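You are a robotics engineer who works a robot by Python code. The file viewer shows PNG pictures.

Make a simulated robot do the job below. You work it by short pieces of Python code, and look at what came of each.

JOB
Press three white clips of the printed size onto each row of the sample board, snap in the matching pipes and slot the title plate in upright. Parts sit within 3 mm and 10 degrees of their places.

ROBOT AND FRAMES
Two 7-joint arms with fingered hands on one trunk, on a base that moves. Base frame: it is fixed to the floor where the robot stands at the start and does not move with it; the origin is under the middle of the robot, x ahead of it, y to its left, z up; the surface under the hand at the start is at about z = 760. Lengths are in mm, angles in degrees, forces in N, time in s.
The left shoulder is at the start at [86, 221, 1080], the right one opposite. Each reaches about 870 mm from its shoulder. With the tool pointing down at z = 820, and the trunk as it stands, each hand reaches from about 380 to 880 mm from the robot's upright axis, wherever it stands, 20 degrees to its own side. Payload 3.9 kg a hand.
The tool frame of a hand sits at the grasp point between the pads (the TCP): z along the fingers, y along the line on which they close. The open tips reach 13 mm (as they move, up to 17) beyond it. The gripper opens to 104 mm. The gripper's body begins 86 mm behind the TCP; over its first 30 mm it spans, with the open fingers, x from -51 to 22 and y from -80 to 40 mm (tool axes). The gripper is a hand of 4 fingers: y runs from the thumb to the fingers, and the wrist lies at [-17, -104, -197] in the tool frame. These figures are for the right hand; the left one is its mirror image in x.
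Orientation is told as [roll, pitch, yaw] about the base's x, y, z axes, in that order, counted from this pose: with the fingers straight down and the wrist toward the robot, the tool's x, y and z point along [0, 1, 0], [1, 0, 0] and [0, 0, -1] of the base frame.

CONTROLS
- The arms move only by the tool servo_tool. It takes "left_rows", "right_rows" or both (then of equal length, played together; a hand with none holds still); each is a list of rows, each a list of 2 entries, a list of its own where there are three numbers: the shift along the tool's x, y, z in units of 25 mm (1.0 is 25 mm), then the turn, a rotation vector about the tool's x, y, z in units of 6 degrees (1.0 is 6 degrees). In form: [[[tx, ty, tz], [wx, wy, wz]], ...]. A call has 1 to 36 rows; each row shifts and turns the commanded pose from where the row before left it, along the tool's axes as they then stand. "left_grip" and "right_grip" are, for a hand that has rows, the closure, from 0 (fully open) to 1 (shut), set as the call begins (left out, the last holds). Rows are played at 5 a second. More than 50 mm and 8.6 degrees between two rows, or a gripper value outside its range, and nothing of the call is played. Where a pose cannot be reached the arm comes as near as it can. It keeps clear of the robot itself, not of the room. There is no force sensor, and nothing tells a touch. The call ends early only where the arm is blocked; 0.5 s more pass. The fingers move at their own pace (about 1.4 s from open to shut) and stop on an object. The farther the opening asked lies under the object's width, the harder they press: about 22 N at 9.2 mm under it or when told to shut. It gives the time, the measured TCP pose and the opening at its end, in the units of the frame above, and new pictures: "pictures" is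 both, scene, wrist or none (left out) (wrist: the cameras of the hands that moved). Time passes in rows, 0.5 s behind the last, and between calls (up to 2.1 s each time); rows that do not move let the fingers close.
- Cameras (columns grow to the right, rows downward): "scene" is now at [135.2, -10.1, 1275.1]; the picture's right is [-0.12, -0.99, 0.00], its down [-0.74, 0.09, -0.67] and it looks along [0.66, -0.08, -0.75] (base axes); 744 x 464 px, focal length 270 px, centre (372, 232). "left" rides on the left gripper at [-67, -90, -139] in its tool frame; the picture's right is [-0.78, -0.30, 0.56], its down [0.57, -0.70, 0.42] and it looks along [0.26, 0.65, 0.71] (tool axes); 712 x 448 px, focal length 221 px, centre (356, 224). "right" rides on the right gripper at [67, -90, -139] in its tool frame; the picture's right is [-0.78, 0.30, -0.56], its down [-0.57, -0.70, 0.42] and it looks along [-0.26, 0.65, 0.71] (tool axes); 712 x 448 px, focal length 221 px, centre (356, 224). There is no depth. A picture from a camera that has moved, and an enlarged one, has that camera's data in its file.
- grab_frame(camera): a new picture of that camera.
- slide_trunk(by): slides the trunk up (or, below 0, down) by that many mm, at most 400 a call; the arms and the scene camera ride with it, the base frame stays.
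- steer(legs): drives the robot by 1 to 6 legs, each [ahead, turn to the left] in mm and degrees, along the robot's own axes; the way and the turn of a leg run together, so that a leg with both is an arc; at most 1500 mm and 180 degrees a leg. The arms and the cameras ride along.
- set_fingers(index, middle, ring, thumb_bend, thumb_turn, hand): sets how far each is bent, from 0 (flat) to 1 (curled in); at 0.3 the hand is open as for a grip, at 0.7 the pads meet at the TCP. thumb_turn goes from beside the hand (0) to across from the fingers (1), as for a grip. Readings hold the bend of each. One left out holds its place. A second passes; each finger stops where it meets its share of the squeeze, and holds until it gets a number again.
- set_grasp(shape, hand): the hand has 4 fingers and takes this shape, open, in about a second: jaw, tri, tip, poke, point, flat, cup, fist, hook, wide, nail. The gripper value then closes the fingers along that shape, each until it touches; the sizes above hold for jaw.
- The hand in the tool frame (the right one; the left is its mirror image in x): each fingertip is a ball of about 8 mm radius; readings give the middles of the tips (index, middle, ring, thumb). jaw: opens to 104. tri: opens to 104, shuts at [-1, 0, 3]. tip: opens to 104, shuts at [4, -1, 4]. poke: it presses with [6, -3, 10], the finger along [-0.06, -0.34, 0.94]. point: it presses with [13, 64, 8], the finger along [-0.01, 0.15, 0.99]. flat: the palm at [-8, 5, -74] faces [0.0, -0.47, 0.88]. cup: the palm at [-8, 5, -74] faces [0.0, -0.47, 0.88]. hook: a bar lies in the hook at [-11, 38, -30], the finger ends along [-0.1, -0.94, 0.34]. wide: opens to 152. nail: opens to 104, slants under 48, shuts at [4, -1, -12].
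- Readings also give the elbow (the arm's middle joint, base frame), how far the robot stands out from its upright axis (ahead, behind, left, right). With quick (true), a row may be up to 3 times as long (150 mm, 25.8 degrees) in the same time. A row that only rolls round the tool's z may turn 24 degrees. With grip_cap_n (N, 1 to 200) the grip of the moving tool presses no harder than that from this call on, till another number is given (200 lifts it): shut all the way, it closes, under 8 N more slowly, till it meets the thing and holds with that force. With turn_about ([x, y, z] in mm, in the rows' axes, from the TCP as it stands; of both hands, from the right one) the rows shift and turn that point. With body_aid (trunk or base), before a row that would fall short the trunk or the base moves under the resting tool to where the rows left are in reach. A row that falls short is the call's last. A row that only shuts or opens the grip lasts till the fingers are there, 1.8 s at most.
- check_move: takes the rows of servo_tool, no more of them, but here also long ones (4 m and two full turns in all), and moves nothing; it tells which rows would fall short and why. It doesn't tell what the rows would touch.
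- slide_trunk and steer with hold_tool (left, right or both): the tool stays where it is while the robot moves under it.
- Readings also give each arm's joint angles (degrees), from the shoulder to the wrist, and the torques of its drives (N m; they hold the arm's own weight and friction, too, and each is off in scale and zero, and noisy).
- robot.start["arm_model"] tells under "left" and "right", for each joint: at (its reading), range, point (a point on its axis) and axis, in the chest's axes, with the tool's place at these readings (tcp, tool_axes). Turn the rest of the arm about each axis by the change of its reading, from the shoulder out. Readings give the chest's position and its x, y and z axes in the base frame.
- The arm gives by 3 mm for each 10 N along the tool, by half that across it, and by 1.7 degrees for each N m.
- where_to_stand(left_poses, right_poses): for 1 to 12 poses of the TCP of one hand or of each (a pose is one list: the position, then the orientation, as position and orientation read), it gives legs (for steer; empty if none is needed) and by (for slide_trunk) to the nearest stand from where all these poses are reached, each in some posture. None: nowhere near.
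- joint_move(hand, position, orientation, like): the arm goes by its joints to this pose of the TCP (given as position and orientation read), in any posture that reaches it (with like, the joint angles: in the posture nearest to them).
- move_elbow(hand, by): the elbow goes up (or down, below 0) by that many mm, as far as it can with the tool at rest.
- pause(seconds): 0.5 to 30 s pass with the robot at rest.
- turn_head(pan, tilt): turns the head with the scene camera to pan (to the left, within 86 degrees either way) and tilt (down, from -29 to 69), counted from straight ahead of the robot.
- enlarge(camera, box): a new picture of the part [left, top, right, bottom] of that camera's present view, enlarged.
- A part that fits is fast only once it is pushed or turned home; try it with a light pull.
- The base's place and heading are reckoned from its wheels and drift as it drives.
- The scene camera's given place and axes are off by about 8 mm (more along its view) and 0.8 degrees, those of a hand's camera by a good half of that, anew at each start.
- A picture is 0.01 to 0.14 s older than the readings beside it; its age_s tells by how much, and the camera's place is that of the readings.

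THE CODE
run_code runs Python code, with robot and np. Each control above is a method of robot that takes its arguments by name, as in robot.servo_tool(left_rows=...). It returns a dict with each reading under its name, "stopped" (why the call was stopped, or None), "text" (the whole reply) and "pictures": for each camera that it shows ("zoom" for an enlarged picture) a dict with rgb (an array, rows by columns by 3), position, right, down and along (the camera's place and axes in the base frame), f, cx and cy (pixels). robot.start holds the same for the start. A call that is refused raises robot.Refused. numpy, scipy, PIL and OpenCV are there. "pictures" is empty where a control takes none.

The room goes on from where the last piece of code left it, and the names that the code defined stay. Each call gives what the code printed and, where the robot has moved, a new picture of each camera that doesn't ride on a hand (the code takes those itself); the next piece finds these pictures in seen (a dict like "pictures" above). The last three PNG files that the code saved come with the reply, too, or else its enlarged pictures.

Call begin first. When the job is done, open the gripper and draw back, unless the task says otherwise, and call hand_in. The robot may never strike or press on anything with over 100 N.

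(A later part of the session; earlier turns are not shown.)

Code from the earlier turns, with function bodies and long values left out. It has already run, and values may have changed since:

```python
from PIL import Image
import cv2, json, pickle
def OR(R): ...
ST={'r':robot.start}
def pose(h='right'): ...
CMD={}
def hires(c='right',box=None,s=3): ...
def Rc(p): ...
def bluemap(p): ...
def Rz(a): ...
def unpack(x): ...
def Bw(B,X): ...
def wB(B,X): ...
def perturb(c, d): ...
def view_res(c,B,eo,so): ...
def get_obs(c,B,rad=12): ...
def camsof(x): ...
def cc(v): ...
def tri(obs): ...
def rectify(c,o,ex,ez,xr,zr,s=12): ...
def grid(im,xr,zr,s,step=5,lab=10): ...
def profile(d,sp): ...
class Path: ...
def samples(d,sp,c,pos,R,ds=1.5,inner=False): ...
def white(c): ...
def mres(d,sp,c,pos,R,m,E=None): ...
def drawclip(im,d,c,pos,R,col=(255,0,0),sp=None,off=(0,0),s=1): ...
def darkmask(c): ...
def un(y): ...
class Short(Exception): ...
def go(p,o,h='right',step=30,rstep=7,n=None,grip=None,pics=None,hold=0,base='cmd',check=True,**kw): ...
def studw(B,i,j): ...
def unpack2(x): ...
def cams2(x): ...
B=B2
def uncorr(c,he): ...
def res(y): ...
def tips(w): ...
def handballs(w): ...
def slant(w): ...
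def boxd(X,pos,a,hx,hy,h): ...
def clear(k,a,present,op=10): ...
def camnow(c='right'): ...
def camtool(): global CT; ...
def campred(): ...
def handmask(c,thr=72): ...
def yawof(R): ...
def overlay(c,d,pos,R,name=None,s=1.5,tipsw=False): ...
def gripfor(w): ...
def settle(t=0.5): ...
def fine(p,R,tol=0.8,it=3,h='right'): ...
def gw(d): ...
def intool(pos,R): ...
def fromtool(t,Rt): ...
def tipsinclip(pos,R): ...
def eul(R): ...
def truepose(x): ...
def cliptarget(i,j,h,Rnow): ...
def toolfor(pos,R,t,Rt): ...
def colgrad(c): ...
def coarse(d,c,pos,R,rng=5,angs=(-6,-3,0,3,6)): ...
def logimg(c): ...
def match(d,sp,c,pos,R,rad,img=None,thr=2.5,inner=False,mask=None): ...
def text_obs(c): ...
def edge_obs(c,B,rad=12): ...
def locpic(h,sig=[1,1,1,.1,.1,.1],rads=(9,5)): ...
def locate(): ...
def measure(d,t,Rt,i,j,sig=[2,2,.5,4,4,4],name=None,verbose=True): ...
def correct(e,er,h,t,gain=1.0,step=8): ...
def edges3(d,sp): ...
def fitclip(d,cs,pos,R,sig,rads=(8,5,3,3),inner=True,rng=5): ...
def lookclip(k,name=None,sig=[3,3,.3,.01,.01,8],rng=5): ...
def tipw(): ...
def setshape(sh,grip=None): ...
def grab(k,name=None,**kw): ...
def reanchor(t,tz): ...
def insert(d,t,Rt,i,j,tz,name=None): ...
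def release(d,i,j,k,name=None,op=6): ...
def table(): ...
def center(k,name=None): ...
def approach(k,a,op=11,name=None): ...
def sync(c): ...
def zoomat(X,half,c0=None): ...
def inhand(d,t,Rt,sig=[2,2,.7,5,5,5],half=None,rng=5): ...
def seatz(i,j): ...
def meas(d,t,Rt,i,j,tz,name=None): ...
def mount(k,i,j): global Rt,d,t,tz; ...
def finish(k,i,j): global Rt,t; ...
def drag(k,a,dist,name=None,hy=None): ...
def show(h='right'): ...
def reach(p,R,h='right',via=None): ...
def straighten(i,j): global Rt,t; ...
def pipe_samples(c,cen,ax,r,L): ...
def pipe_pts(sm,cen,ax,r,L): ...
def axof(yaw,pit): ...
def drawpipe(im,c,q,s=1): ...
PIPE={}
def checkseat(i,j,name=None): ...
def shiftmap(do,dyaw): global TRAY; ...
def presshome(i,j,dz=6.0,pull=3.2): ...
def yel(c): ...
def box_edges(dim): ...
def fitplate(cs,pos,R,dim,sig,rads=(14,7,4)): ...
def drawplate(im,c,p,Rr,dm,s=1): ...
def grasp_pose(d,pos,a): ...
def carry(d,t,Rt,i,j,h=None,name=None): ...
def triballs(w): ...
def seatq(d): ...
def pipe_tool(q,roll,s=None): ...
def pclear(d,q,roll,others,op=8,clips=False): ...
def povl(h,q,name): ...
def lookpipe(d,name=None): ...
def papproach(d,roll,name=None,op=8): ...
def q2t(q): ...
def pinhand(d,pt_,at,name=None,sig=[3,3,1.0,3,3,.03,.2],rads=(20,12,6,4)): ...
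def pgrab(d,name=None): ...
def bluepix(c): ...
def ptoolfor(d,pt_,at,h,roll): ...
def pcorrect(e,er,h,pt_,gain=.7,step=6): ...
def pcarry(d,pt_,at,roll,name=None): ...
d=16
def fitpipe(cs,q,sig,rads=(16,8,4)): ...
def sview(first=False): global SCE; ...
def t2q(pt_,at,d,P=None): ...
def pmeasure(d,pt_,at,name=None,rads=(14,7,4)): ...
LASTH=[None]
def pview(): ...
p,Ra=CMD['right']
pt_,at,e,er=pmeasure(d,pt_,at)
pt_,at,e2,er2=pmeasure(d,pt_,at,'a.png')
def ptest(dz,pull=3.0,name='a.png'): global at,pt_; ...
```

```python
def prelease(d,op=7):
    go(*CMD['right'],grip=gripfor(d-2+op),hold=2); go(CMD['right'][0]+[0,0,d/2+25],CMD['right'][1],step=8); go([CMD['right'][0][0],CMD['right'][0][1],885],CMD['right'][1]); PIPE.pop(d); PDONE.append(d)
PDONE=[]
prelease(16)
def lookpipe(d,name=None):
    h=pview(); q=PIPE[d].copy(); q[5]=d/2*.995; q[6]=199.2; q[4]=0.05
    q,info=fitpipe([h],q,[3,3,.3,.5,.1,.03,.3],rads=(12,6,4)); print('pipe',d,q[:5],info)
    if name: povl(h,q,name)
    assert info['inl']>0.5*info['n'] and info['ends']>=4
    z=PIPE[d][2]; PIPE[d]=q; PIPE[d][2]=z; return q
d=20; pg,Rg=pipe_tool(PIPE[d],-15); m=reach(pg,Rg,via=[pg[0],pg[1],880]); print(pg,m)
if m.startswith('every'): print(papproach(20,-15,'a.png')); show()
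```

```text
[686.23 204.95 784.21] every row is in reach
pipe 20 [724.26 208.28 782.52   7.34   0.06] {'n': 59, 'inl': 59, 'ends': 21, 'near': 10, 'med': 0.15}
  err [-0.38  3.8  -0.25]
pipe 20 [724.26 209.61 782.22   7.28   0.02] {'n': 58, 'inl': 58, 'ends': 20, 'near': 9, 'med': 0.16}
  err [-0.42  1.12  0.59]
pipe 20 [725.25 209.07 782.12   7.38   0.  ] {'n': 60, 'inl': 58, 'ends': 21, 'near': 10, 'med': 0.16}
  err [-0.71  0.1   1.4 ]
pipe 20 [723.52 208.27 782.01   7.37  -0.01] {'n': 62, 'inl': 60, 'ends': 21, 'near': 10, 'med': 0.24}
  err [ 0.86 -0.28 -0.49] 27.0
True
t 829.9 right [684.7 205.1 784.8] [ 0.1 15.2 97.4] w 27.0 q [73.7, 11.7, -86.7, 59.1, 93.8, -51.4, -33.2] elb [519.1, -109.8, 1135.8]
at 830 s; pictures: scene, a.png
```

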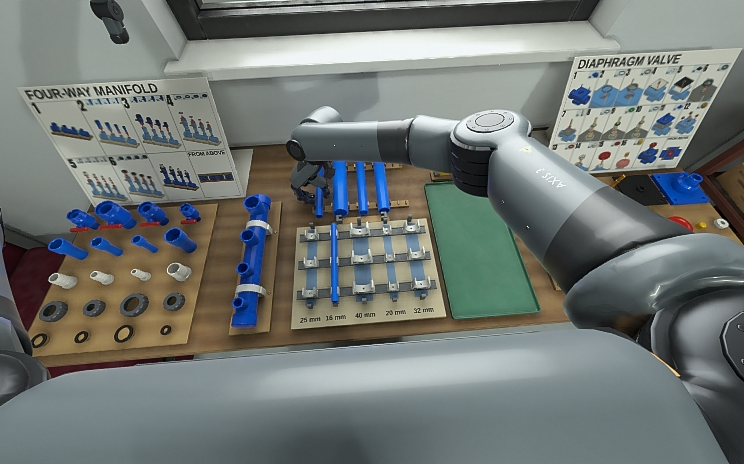

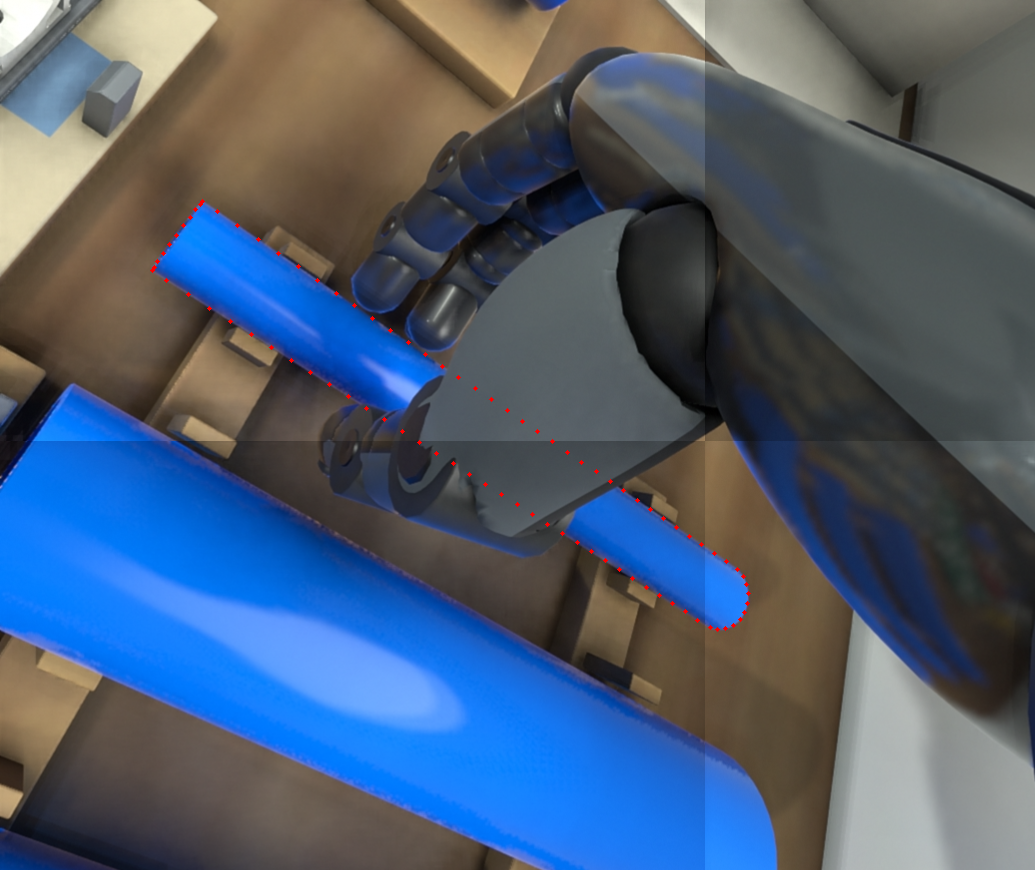

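```python
def palign(d,name='a.png'):
    global pt_,at,e,er
    for n in range(6):
        pcorrect(e,er,0.87*d+6,pt_,gain=.85 if n==0 else .6); pt_,at,e,er=pmeasure(d,pt_,at,name)
        if abs(e[0])<0.8 and abs(e[1])<0.8 and abs(er[0])<0.5 and abs(er[1])<0.7: return True
    return False
def plower(d,name='a.png'):
    global pt_,at,e,er
    for h in (0.72*d,0.45*d,0.22*d,0.5):
        pcorrect(e,er*[1,0.7],h,pt_,gain=.55,step=3); pt_,at,e,er=pmeasure(d,pt_,at,name)
        if e[2]>h+2.5 or abs(er[1])>2.5 or abs(e[0])>1.8: return False
    return True
pt_,at,info=pgrab(d,'b.png')
pt_,at,e,er=pcarry(d,pt_,at,6,'a.png'); ok=palign(d); print(ok); show()
```

```text
w 13.2 [[7.6, 13.0, 4.0], [-11.0, 14.3, 2.4], [-29.8, -6.0, -63.9], [-1.2, -14.8, 3.3]]
closed [-39.4   -1.25   3.85] [-1.  0.  0.] [723.91 208.15 783.38   7.48  -0.33] {'n': 61, 'inl': 60, 'ends': 20, 'near': 9, 'med': 0.17}
lifted [-39.16  -0.5    6.33] [-1.    0.01  0.04] [723.95 207.45 820.46   7.2   -2.25] {'n': 64, 'inl': 64, 'ends': 22, 'near': 11, 'med': 0.15} 13.2
every row is in reach
t 840.4 right [475.1  -1.5 827.4] [-2.1 -6.  96.8] w 13.3 q [73.1, 74.9, -120.1, 136.2, 40.4, -8.3, 7.3] elb [444.5, -389.3, 1236.6]
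pipe-seat [ 0.44  1.18 29.88] yaw,pitch [0.42 1.58] | mono [ 0.56  2.53 28.25] [0.04 2.  ] t [-39.66   0.81   6.04] [96, 73, 19, 17, 0.62] (98, 0, 5) (99, 0, 10) cmd-true [-0.56  3.3   0.05] [10.79, 4.09, 5.07]
pipe-seat [ 1.26  0.25 22.5 ] yaw,pitch [ 0.71 -0.7 ] | mono [ 1.21  0.23 22.57] [ 0.7  -0.71] t [-39.9    0.84   7.48] [101, 89, 32, 17, 0.46] (86, 0, 5) (102, 0, 10) cmd-true [-1.49  3.55 -0.26] [11.09, 3.89, 5.1]
pipe-seat [ 0.07 -1.52 23.15] yaw,pitch [-1.87  0.48] | mono [ 0.12 -0.49 21.92] [-1.84  0.51] t [-39.41  -0.69   6.36] [107, 96, 33, 20, 0.48] (85, 0, 5) (99, 0, 10) cmd-true [-1.65  3.47  0.6 ] [11.37, 3.88, 4.85]
pipe-seat [ 0.09 -0.   23.9 ] yaw,pitch [-0.93  0.62] | mono [-0.13  0.64 23.23] [-1.73  1.51] t [-39.41  -0.7    6.45] [103, 91, 29, 20, 0.47] (85, 0, 5) (99, 0, 10) cmd-true [-1.59  2.79  0.22] [11.26, 3.23, 5.07]
pipe-seat [-0.27 -0.92 23.22] yaw,pitch [-0.46 -0.04] | mono [-0.4  -0.52 22.74] [-2.05  1.92] t [-39.38  -0.68   6.4 ] [107, 96, 34, 21, 0.45] (86, 0, 5) (100, 0, 10) cmd-true [-1.45  3.64  0.3 ] [11.92, 2.87, 5.13]
pipe-seat [-0.06 -0.61 23.23] yaw,pitch [-0.44 -0.03] | mono [-0.19  0.01 22.55] [-1.98  1.87] t [-39.4   -0.68   6.43] [108, 99, 35, 21, 0.38] (85, 0, 5) (99, 0, 10) cmd-true [-1.48  3.7   0.42] [11.57, 3.26, 4.97]
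True
t 844.9 right [475.4  -2.7 822.4] [-0.6 -5.7 97.7] w 13.6 q [78.3, 72.3, -125.0, 134.7, 44.6, -5.7, 6.0] elb [457.2, -378.0, 1242.1]
at 845 s; pictures: scene, b.png, a.png
```

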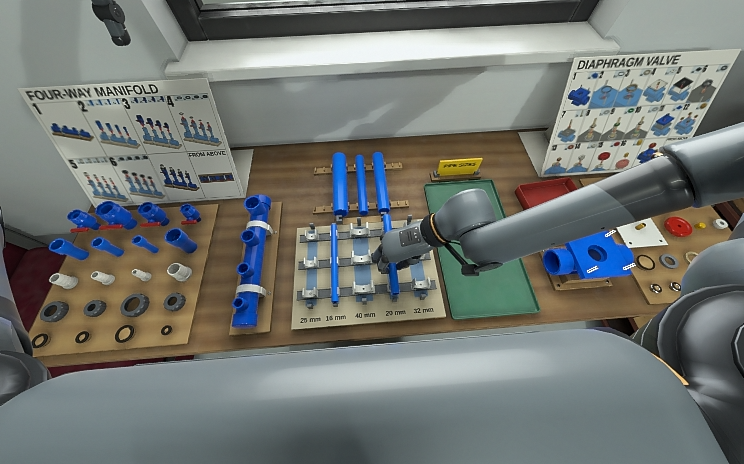

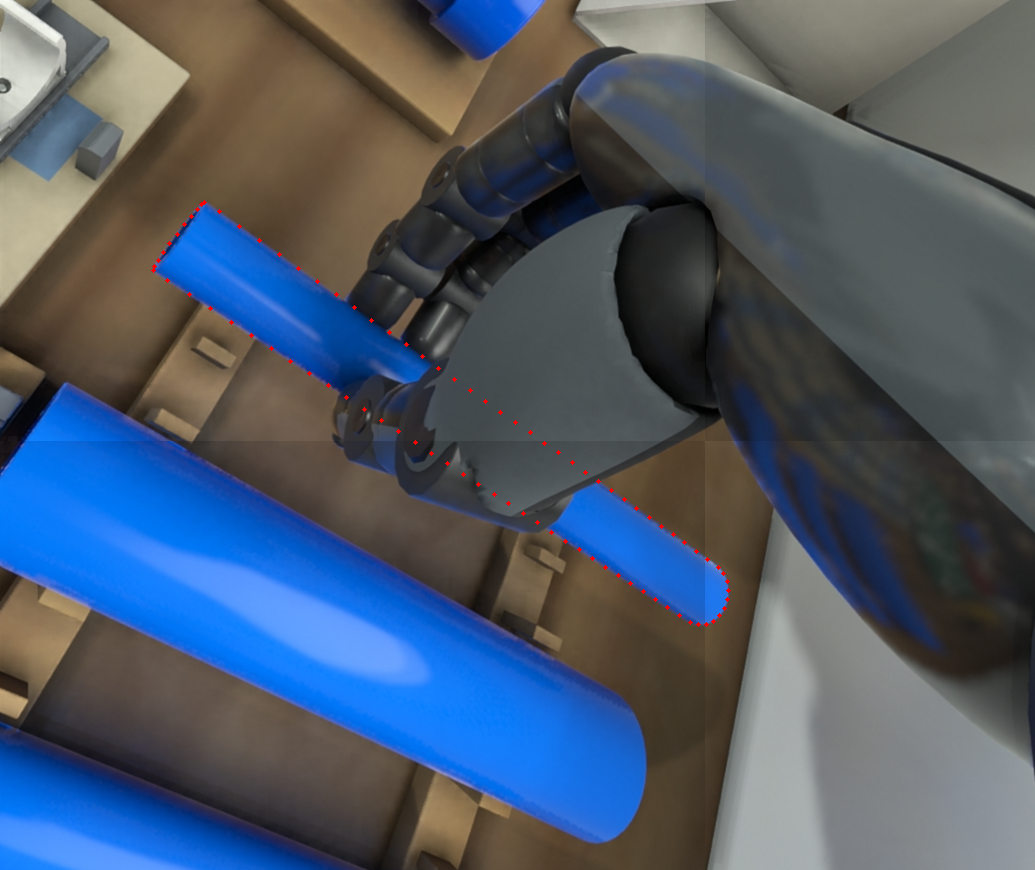

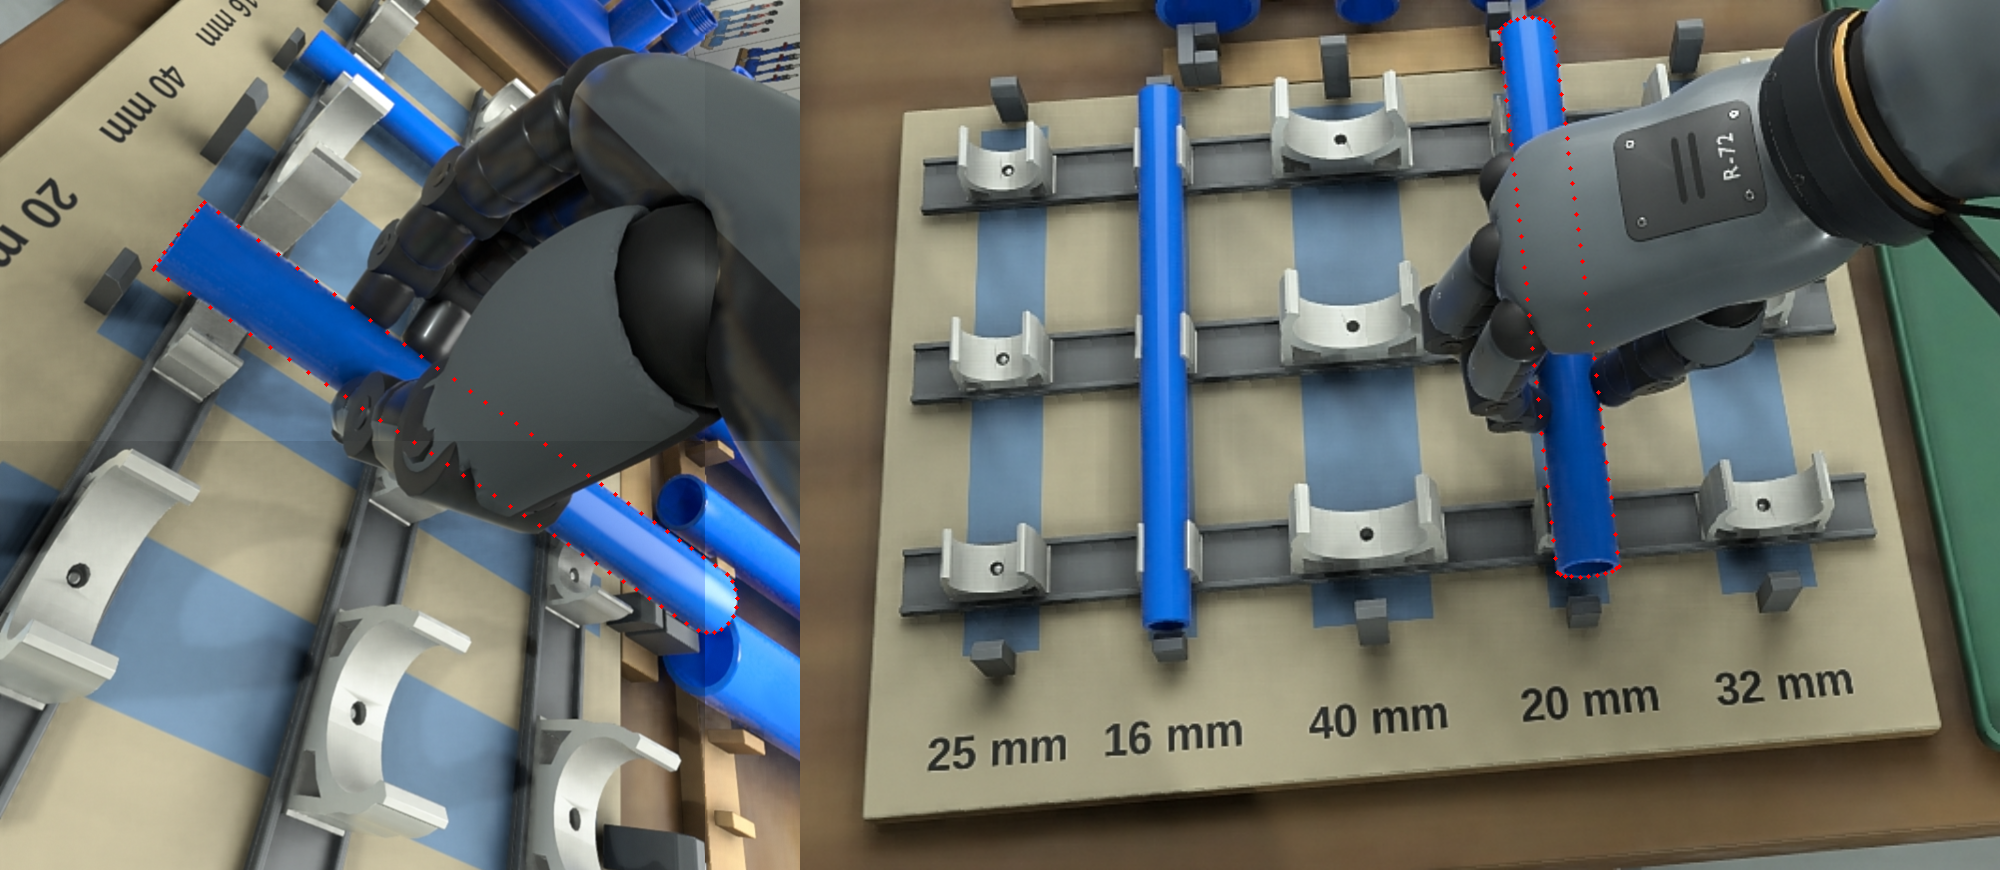

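```python
import inspect
print(d, pt_, at, e, er)
show()
```

```text
20 [-39.4   -0.68   6.43] [-1.   -0.01  0.01] [-0.06 -0.61 23.23] [-0.44 -0.03]
t 844.9 right [475.4  -2.7 822.4] [-0.6 -5.7 97.7] w 13.6 q [78.3, 72.3, -125.0, 134.7, 44.6, -5.7, 6.0] elb [457.2, -378.0, 1242.1]
at 845 s; pictures: none, as the robot has not moved
```

```python
ok=plower(d); print(ok); show()
```

```text
pipe-seat [-0.54 -0.14 15.33] yaw,pitch [ 0.03 -0.09] | mono [-0.6   0.15 14.97] [-0.16  0.16] t [-39.31  -0.73   6.24] [108, 99, 37, 21, 0.51] (80, 0, 5) (98, 0, 10) cmd-true [-1.07  3.73 -0.33] [11.57, 3.81, 4.93]
pipe-seat [-0.3   0.68  7.84] yaw,pitch [ 0.05 -0.13] | mono [-0.41  1.81  6.65] [-0.66  0.66] t [-39.27  -0.68   6.31] [113, 98, 39, 21, 0.42] (79, 0, 5) (100, 0, 10) cmd-true [-0.96  3.08  0.71] [11.8, 3.88, 5.01]
pipe-seat [0.11 0.28 4.69] yaw,pitch [ 0.   -0.36] | mono [-0.02  1.3   3.62] [-0.66  0.38] t [-39.29  -0.8    6.49] [109, 97, 39, 21, 0.42] (77, 0, 5) (99, 0, 10) cmd-true [-1.18  2.98  0.2 ] [11.8, 3.62, 5.04]
pipe-seat [-0.52 -0.14  1.23] yaw,pitch [-0.01  0.02] | mono [-0.63 -0.06  1.15] [-0.06  0.09] t [-39.52  -0.63   6.75] [102, 82, 32, 18, 0.47] (74, 0, 5) (95, 0, 10) cmd-true [-0.42  3.62 -0.49] [11.05, 4.62, 4.72]
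True
t 849.7 right [473.7  -2.6 800. ] [-1.1 -6.1 98.3] w 13.6 q [72.2, 70.7, -121.9, 131.4, 41.9, -5.3, 5.2] elb [456.2, -378.6, 1220.2]
at 850 s; pictures: scene, a.png
```

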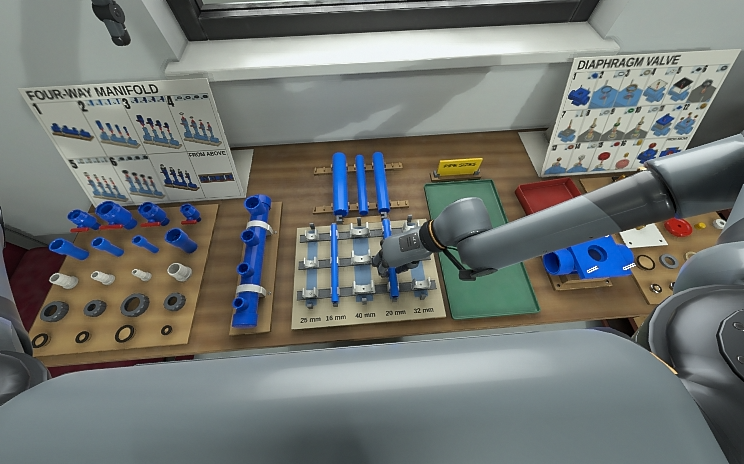

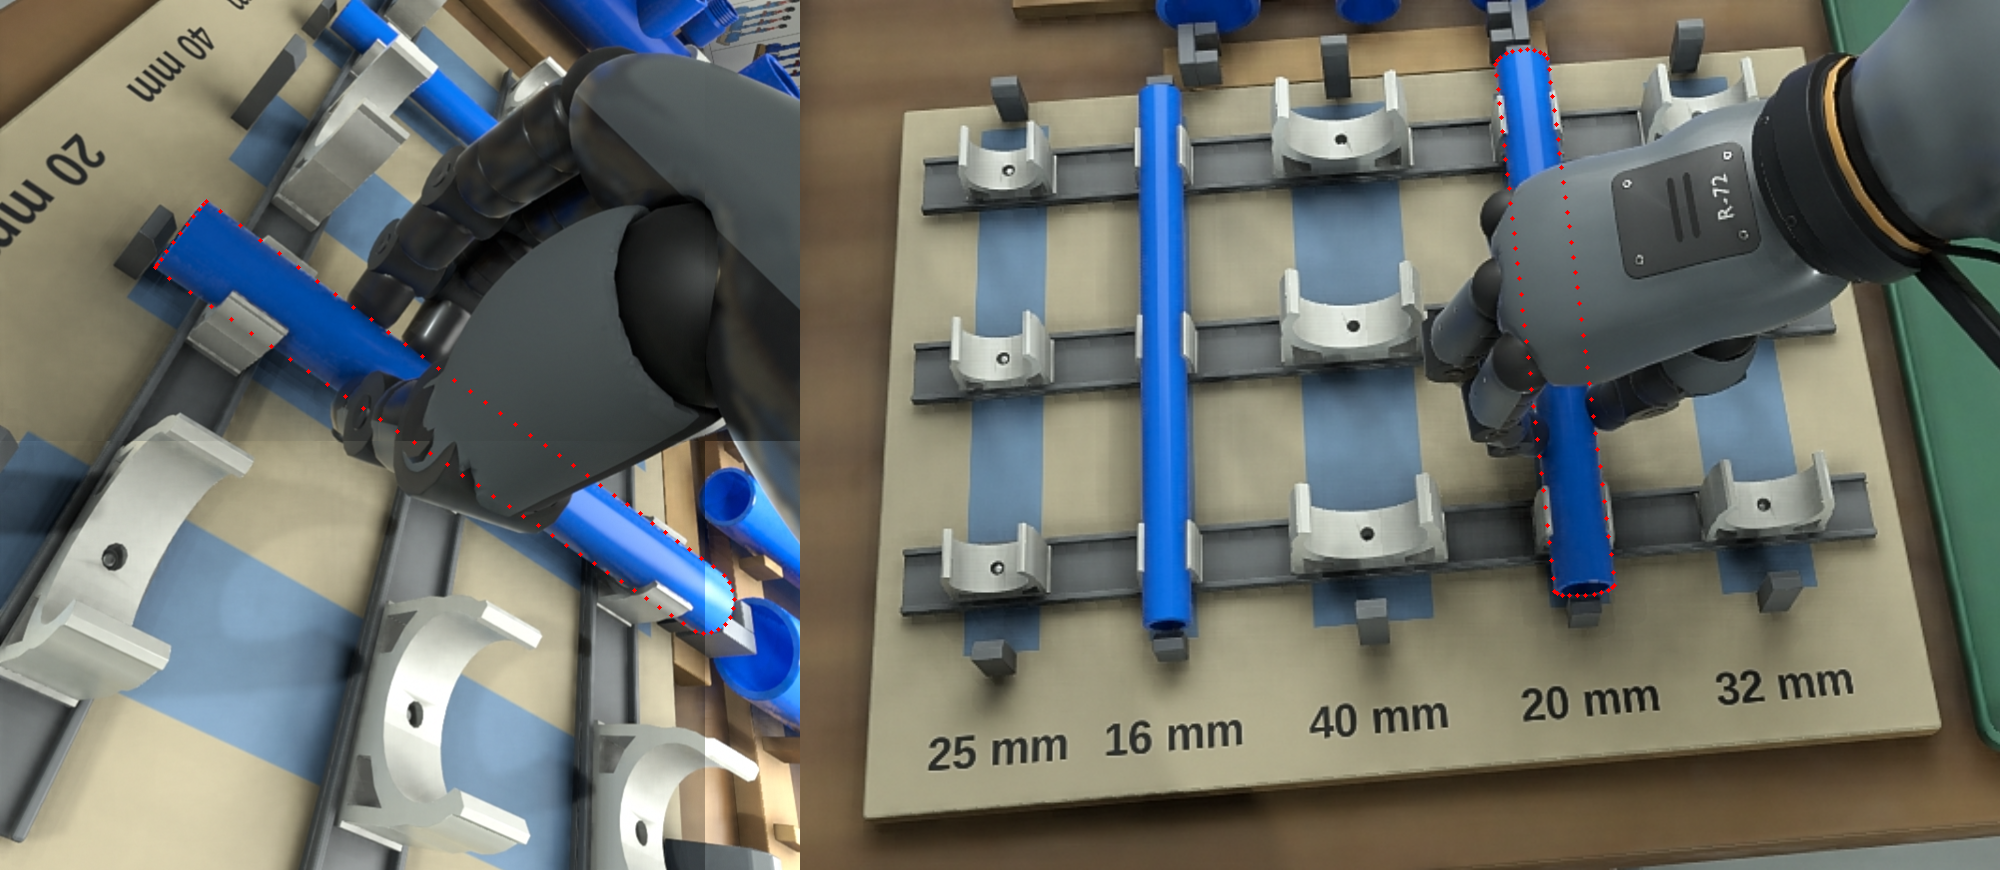

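```python
ok=ptest(10); print(ok); show()
```

```text
pipe-seat [-0.51 -0.15  1.23] yaw,pitch [-0.01  0.01] | mono [-0.63 -0.04  1.11] [-0.07  0.11] t [-39.52  -0.63   6.74] [103, 84, 34, 19, 0.47] (75, 0, 5) (95, 0, 10) cmd-true [-0.42  3.62 -0.49] [11.05, 4.62, 4.72]
pipe-seat [-0.07  0.12 -0.09] yaw,pitch [-0.05  0.16] | mono [-0.12  0.91 -0.96] [-0.57  0.74] t [-39.5   -1.53   4.88] [102, 83, 34, 18, 0.41] (69, 0, 4) (97, 0, 10) cmd-true [-0.71  2.21 -8.48] [7.96, 2.18, 1.1]
   fingers [[7.6, 13.0, 4.0], [-11.3, 13.1, 1.9], [-29.8, -4.8, -65.2], [-0.3, -15.3, 2.5]] [7.96, 2.18, 1.1, 1.28, -0.16, -0.64, -0.22]
pipe-seat [-0.1   0.11 -0.13] yaw,pitch [-0.04  0.01] | mono [-0.22 -1.42  1.72] [ 0.84 -1.02] t [-39.44  -0.59   8.61] [103, 87, 35, 18, 0.42] (75, 0, 5) (97, 0, 10) cmd-true [-0.88  3.54  0.78] [12.52, 4.44, 6.74]
True
t 854.2 right [475.6  -2.2 798.8] [-1.1 -6.2 98.3] w 12.1 q [72.0, 70.6, -121.6, 131.3, 41.8, -5.4, 5.2] elb [457.7, -380.9, 1222.8]
at 854 s; pictures: scene, a.png
```

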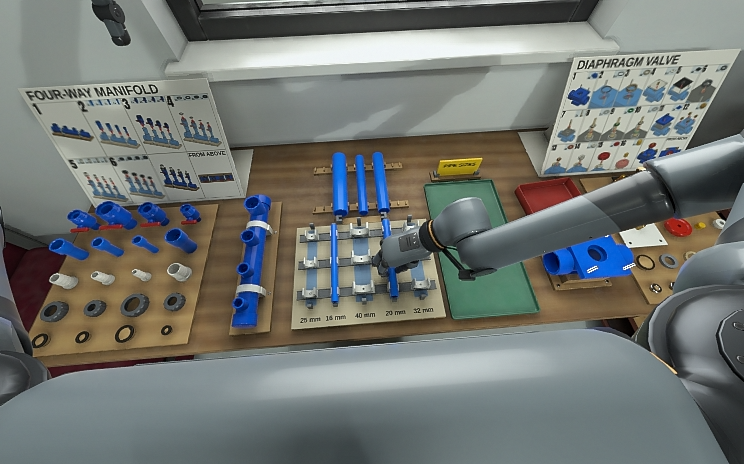

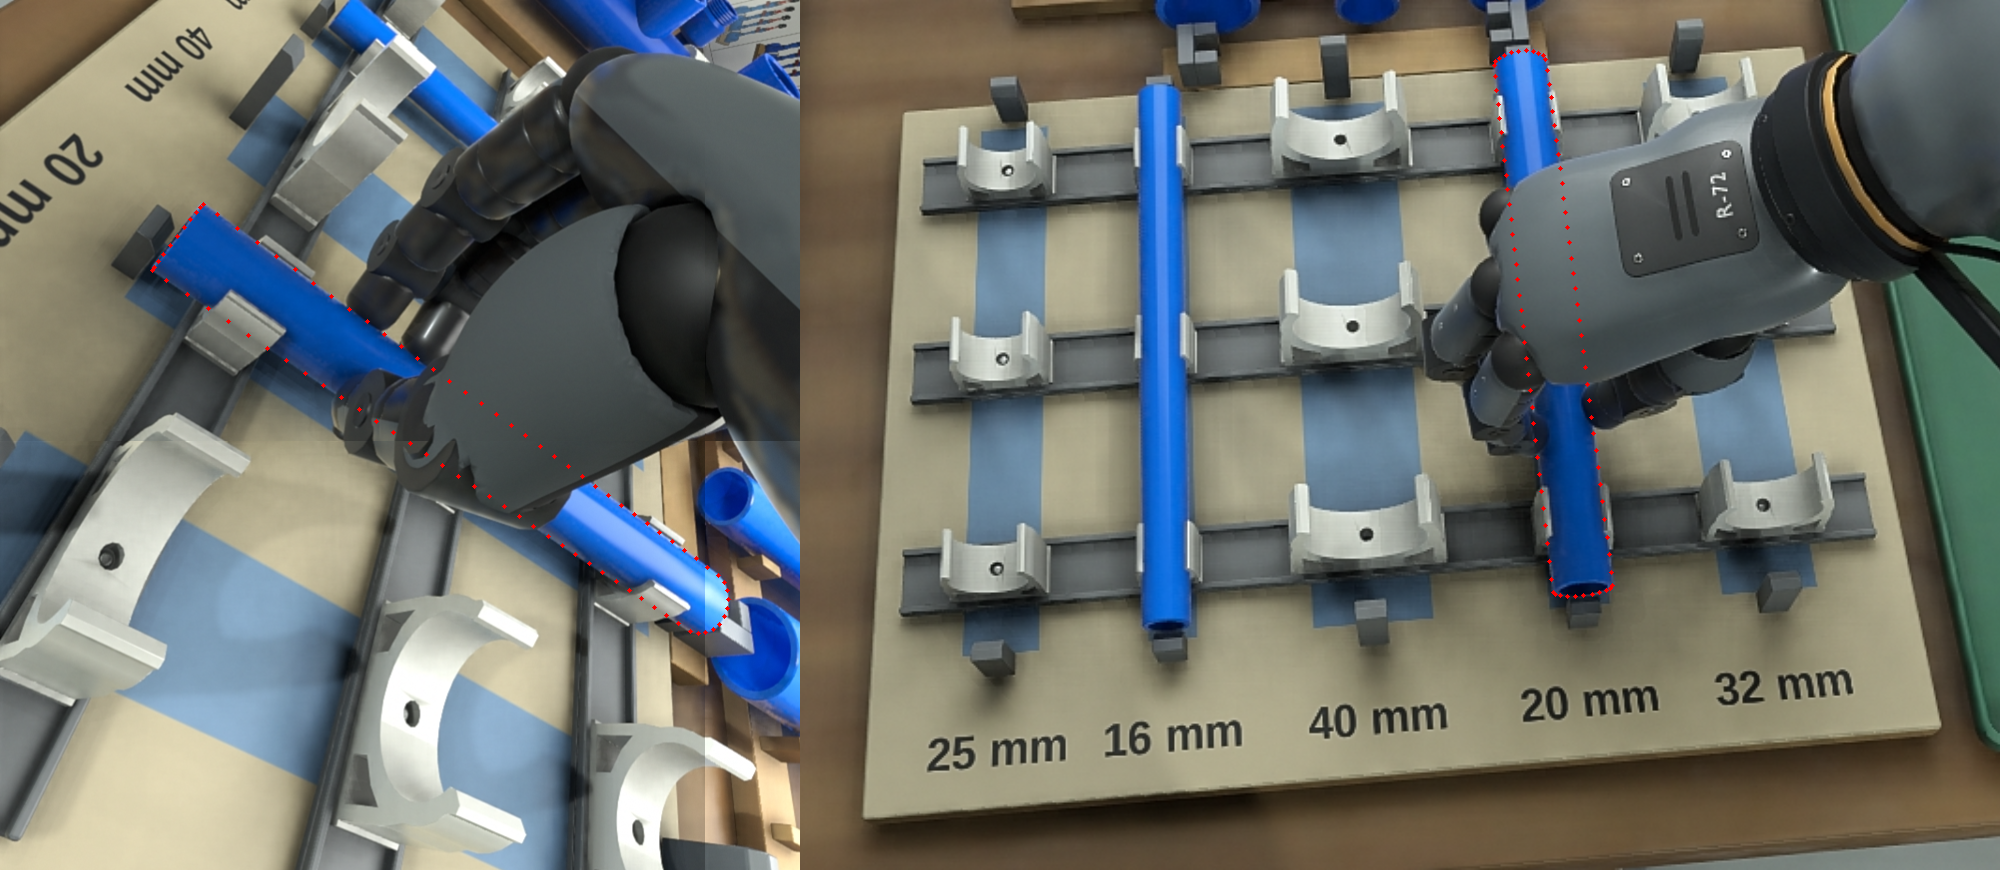

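```python
prelease(20); show()
d=32
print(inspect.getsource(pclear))
for roll in (6,8,10):
    print(roll, pclear(d,PIPE[d],roll,[PIPE[k] for k in PIPE if k!=d]))
pg,Rg=pipe_tool(PIPE[d],9); print(pg,OR(Rg),reach(pg,Rg,via=[pg[0],pg[1],880])); print({k:(wB(B,v[:3]),v[3:]) for k,v in PIPE.items()})
```

```text
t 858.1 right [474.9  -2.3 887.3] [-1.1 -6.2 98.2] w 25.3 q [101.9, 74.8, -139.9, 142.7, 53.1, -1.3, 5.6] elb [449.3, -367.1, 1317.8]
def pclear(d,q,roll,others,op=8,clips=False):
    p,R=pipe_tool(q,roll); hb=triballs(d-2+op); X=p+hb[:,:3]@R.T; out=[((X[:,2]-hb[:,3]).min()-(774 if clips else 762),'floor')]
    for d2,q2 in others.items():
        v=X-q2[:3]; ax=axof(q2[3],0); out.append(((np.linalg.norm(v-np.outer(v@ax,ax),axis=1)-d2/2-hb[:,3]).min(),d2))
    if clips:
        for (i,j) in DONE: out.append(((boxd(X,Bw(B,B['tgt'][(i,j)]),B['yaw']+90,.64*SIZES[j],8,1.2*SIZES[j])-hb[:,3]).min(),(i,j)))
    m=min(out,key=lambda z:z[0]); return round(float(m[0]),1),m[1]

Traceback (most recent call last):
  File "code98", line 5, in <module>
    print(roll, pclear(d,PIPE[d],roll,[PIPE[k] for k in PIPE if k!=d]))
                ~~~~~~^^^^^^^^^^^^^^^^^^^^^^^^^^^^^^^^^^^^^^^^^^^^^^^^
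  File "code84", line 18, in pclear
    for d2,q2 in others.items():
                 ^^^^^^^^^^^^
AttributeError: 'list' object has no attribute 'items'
at 858 s; pictures: scene
```

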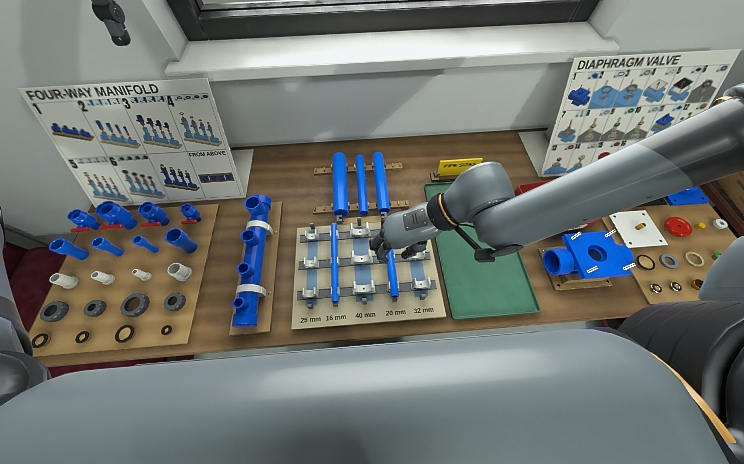

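```python
for roll in (0,4,6,8,10):
    print(roll, pclear(d,PIPE[d],roll,{k:PIPE[k] for k in PIPE if k!=d}))
for roll in (-4,0,4):
    print('board',roll,pclear(d,seatq(d),roll,{k:seatq(k) for k in PDONE},clips=True))
pg,Rg=pipe_tool(PIPE[d],9); print(pg,OR(Rg),reach(pg,Rg,via=[pg[0],pg[1],880])); print({k:(wB(B,v[:3]),v[3:]) for k,v in PIPE.items()})
```

```text
0 (2.0, 25)
4 (3.8, 25)
6 (4.8, 25)
8 (5.9, 25)
10 (6.9, 25)
board -4 (12.3, (1, 4))
board 0 (12.4, (1, 4))
board 4 (12.4, (1, 4))
[709.8   29.45 789.9 ] [-0.   -9.   97.33] every row is in reach
{40: (array([235.76,  47.44,  18.15]), array([  7.33,   0.  ,  20.07, 198.86])), 25: (array([235.91, -13.92,  10.66]), array([  7.32,   0.18,  12.41, 199.29])), 32: (array([236.49, -69.56,  13.57]), array([  7.31,   0.16,  16.07, 199.69]))}
at 858 s; pictures: scene
```

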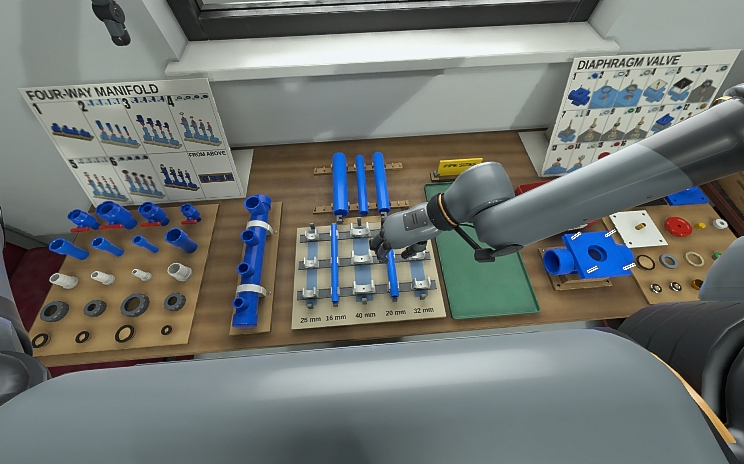

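```python
ok=papproach(32,9,'a.png'); print(ok); show()
```

```text
pipe 32 [746.56  33.76 788.04   7.2    0.16] {'n': 49, 'inl': 44, 'ends': 21, 'near': 10, 'med': 0.21}
  err [-1.2  3.  -0.1]
pipe 32 [746.22  34.07 787.67   7.2    0.08] {'n': 52, 'inl': 44, 'ends': 21, 'near': 10, 'med': 0.17}
  err [-0.77  1.63  0.39]
pipe 32 [745.48  33.74 787.8    7.21   0.11] {'n': 51, 'inl': 44, 'ends': 22, 'near': 11, 'med': 0.14}
  err [-0.08  0.48 -0.62]
pipe 32 [747.11  33.7  787.81   7.18   0.12] {'n': 41, 'inl': 37, 'ends': 19, 'near': 10, 'med': 0.18}
  err [-1.13 -0.13 -0.67] 37.5
True
t 864.6 right [710.4  29.8 790.6] [-0.2 -8.9 97.6] w 37.5 q [80.9, 41.7, -128.7, 70.7, 16.4, 38.5, 54.0] elb [528.6, -249.3, 1199.4]
at 865 s; pictures: scene, a.png
```

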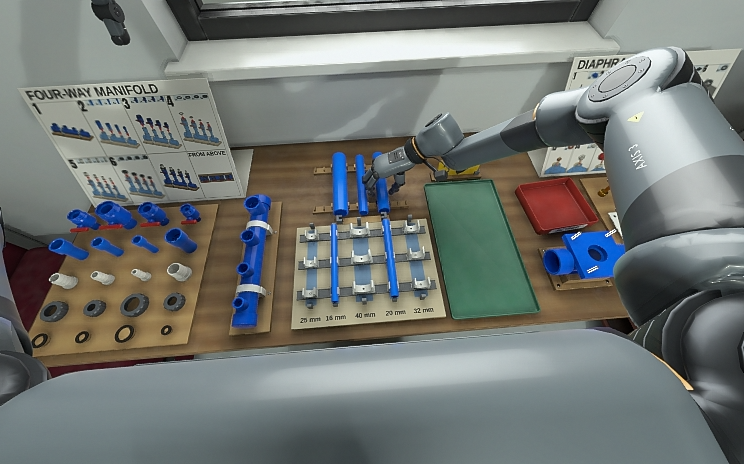

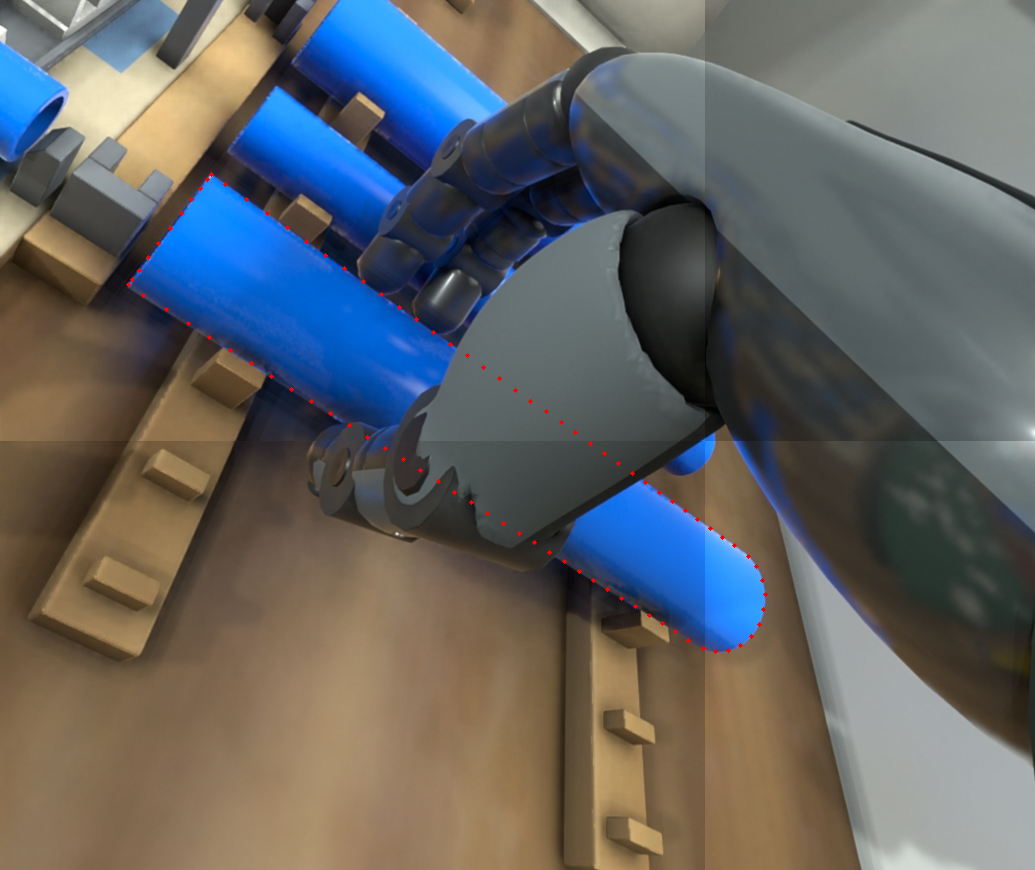

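```python
pt_,at,info=pgrab(d,'b.png'); show()
```

```text
w 23.1 [[9.0, 20.0, 3.3], [-10.8, 20.0, 3.9], [-29.7, -7.3, -60.9], [0.4, -22.4, 3.0]]
closed [-36.8   -0.67   3.55] [-1.   -0.01 -0.01] [747.02  34.25 787.08   6.65   0.65] {'n': 46, 'inl': 43, 'ends': 21, 'near': 11, 'med': 0.18}
lifted [-36.71  -2.79   1.14] [-1.   -0.    0.05] [745.74  32.84 830.63   7.99  -2.77] {'n': 47, 'inl': 35, 'ends': 19, 'near': 8, 'med': 0.44} 23.3
t 868.8 right [709.   30.6 832. ] [-0.3 -8.8 97.6] w 23.3 q [86.4, 45.8, -129.3, 76.7, 14.4, 38.2, 57.5] elb [525.8, -262.1, 1230.0]
at 869 s; pictures: scene, b.png
```

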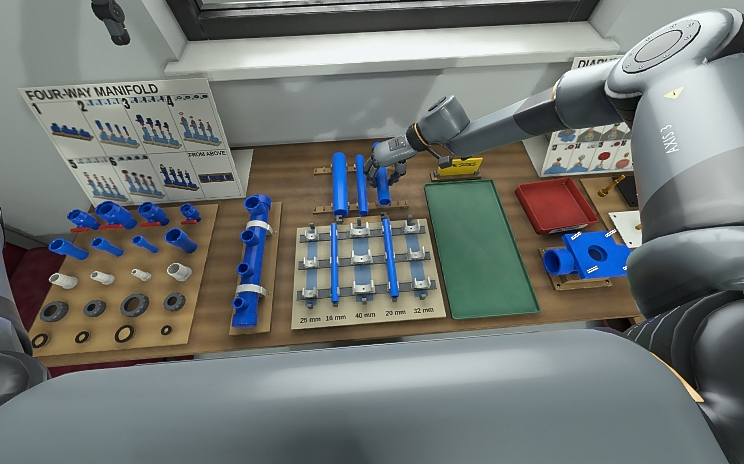

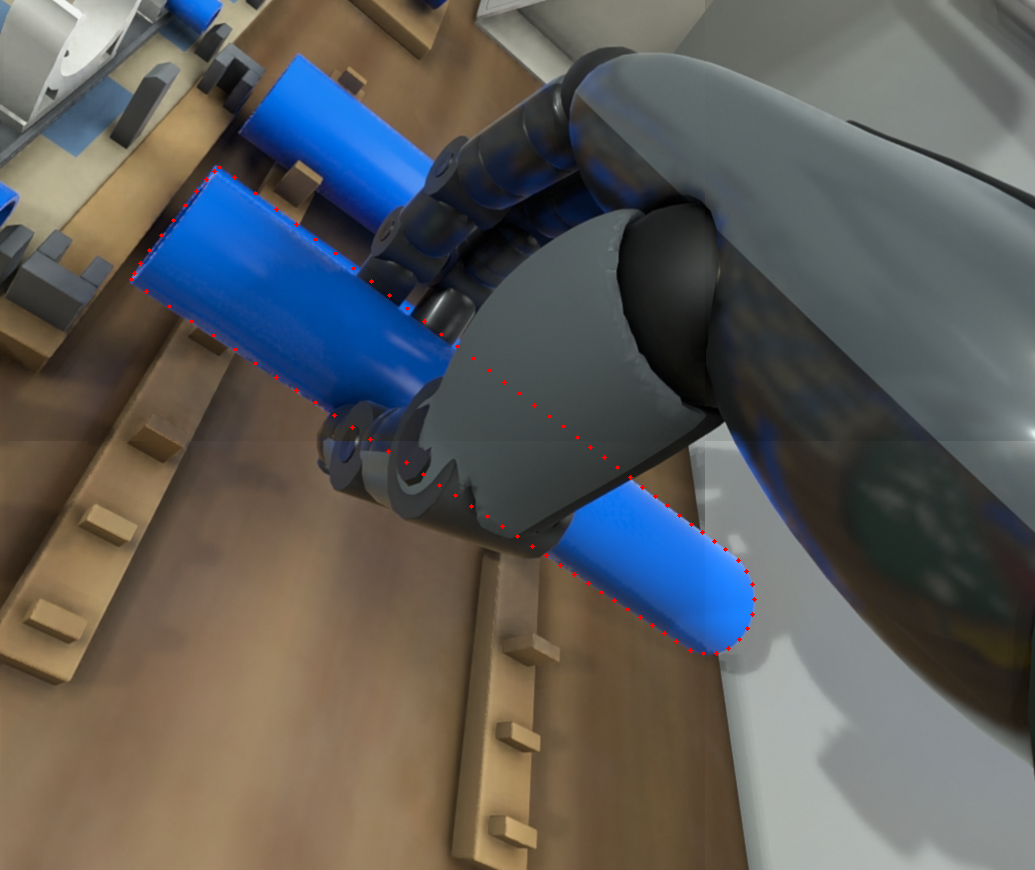

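```python
pt_,at,e,er=pcarry(d,pt_,at,0,'a.png')
```

```text
every row is in reach
t 874.5 right [486.8 -64.1 842.2] [-3.   0.  97.4] w 23.5 q [82.7, 82.6, -128.9, 124.4, -44.6, 13.9, 88.7] elb [418.1, -406.0, 1271.3]
pipe-seat [ 1.11  1.42 34.03] yaw,pitch [-2.03  4.24] | mono [ 1.02  1.06 34.71] [-1.75  3.82] t [-36.89   0.22   6.9 ] [69, 54, 19, 12, 0.49] (54, 0, 4) (90, 0, 10) cmd-true [-1.43  2.65 -0.21] [10.78, 2.62, 5.2]
at 875 s; pictures: scene, a.png
```

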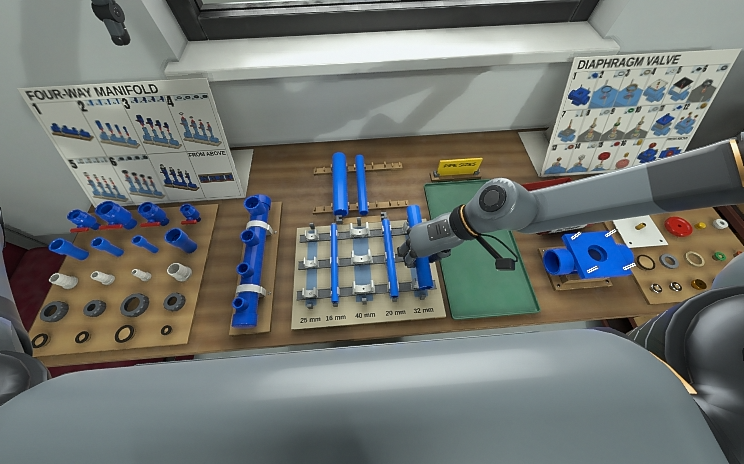

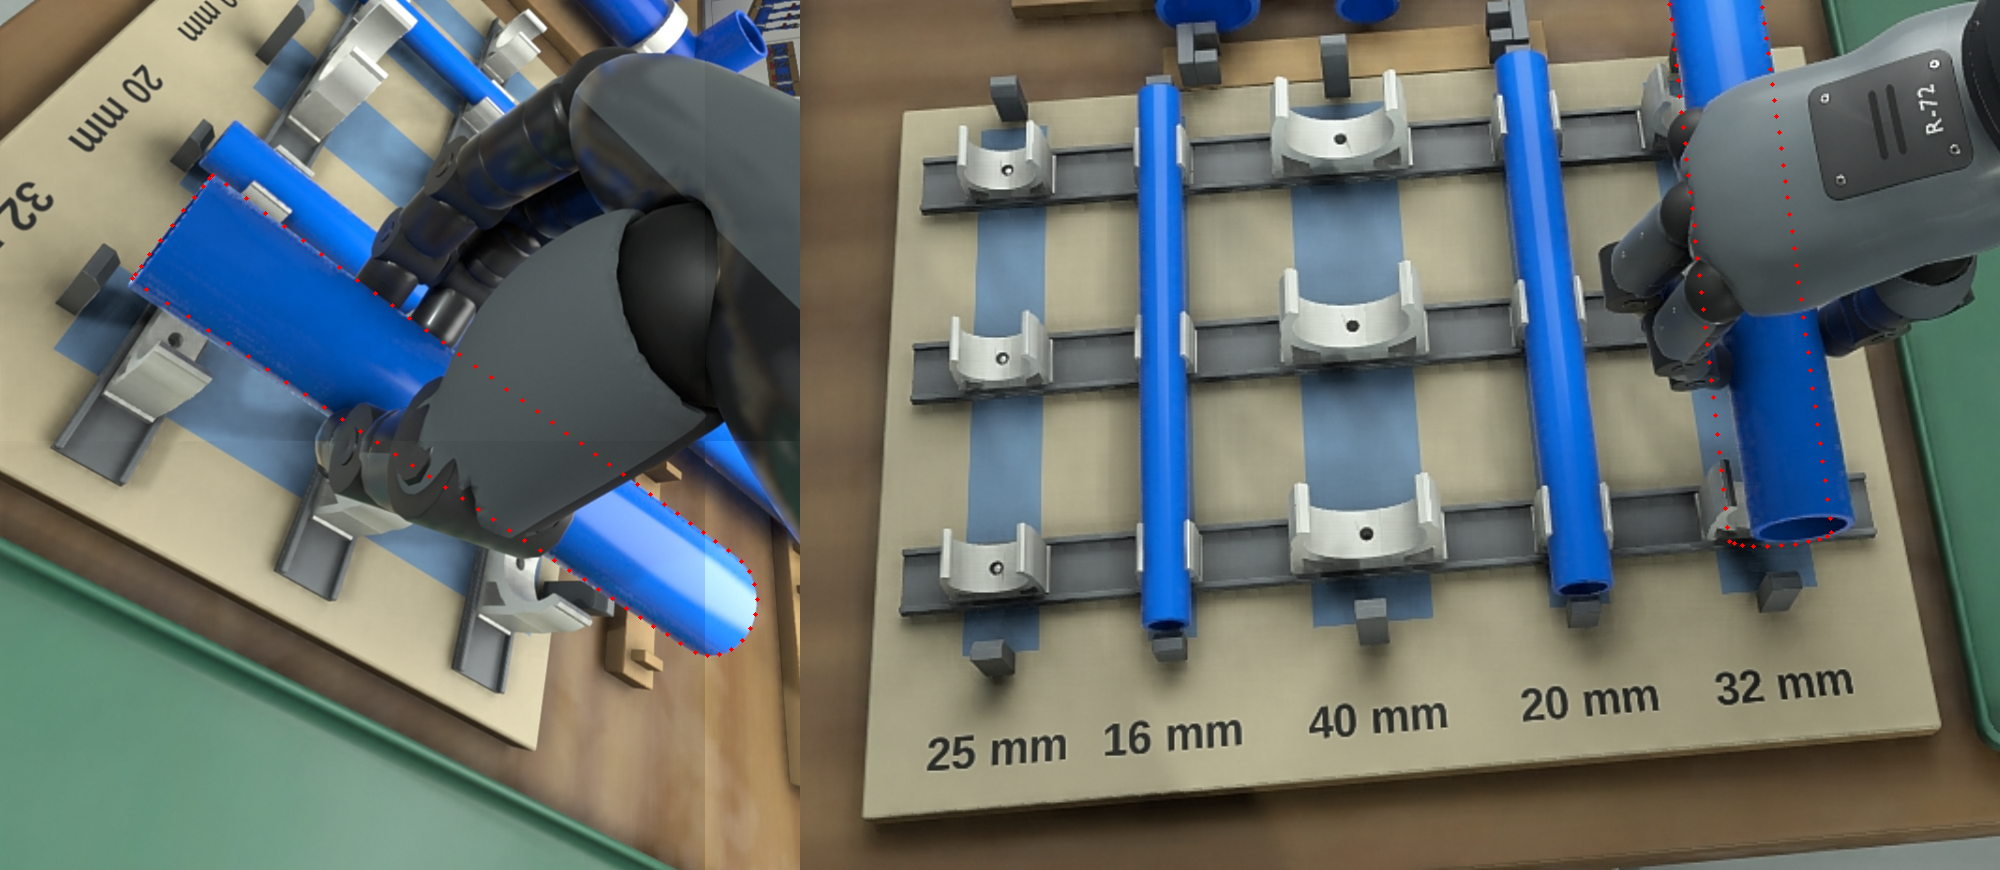

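```python
h=hires('right',[0,0,712,448],2) if False else LASTH[0]
x,hc,li=locate(); P_=truepose(x); sc,sli=sview(); hh=perturb(h,x); s=seatq(d)
for p0,a0 in [([-36.8,-0.67,3.55],[-1,-0.01,-0.01]),([-36.7,-1.5,3],[-1,0,0.03]),([-36.7,-2.79,1.14],[-1,0,0.05])]:
    a0=np.array(a0,float);a0/=np.linalg.norm(a0)
    qw=t2q(np.array(p0),a0,d,P_)
    qw,info=fitpipe([hh,sc],qw,[3,3,3,3,3,.03,.2],rads=(14,10,6,4,3))
    print((qw[:3]-s[:3])@B['R'],qw[3:5]-s[3:5],info,P_[1].T@(qw[:3]-P_[0]),P_[1].T@axof(qw[3],qw[4]))
a=hh['rgb'].copy(); drawpipe(a,hh,qw); b=cv2.resize(np.asarray(sc['rgb']),None,fx=1.875,fy=1.875); drawpipe(b,sc,qw,1.875)
Image.fromarray(np.hstack([a[:870,:800],b[:870,100:1300]])).save('a.png')
```

```text
[ 1.53 -1.19 37.6 ] [-0.19  1.72] {'n': 82, 'inl': 68, 'ends': 23, 'near': 16, 'med': 0.3} [-37.5   -2.38   3.39] [-1.   -0.01  0.02]
[ 1.46 -1.22 37.63] [-0.18  1.72] {'n': 82, 'inl': 69, 'ends': 23, 'near': 16, 'med': 0.39} [-37.43  -2.41   3.36] [-1.   -0.01  0.02]
[ 1.36 -1.23 37.65] [-0.2   1.73] {'n': 81, 'inl': 68, 'ends': 23, 'near': 16, 'med': 0.39} [-37.33  -2.42   3.33] [-1.   -0.01  0.02]
at 875 s; pictures: a.png
```

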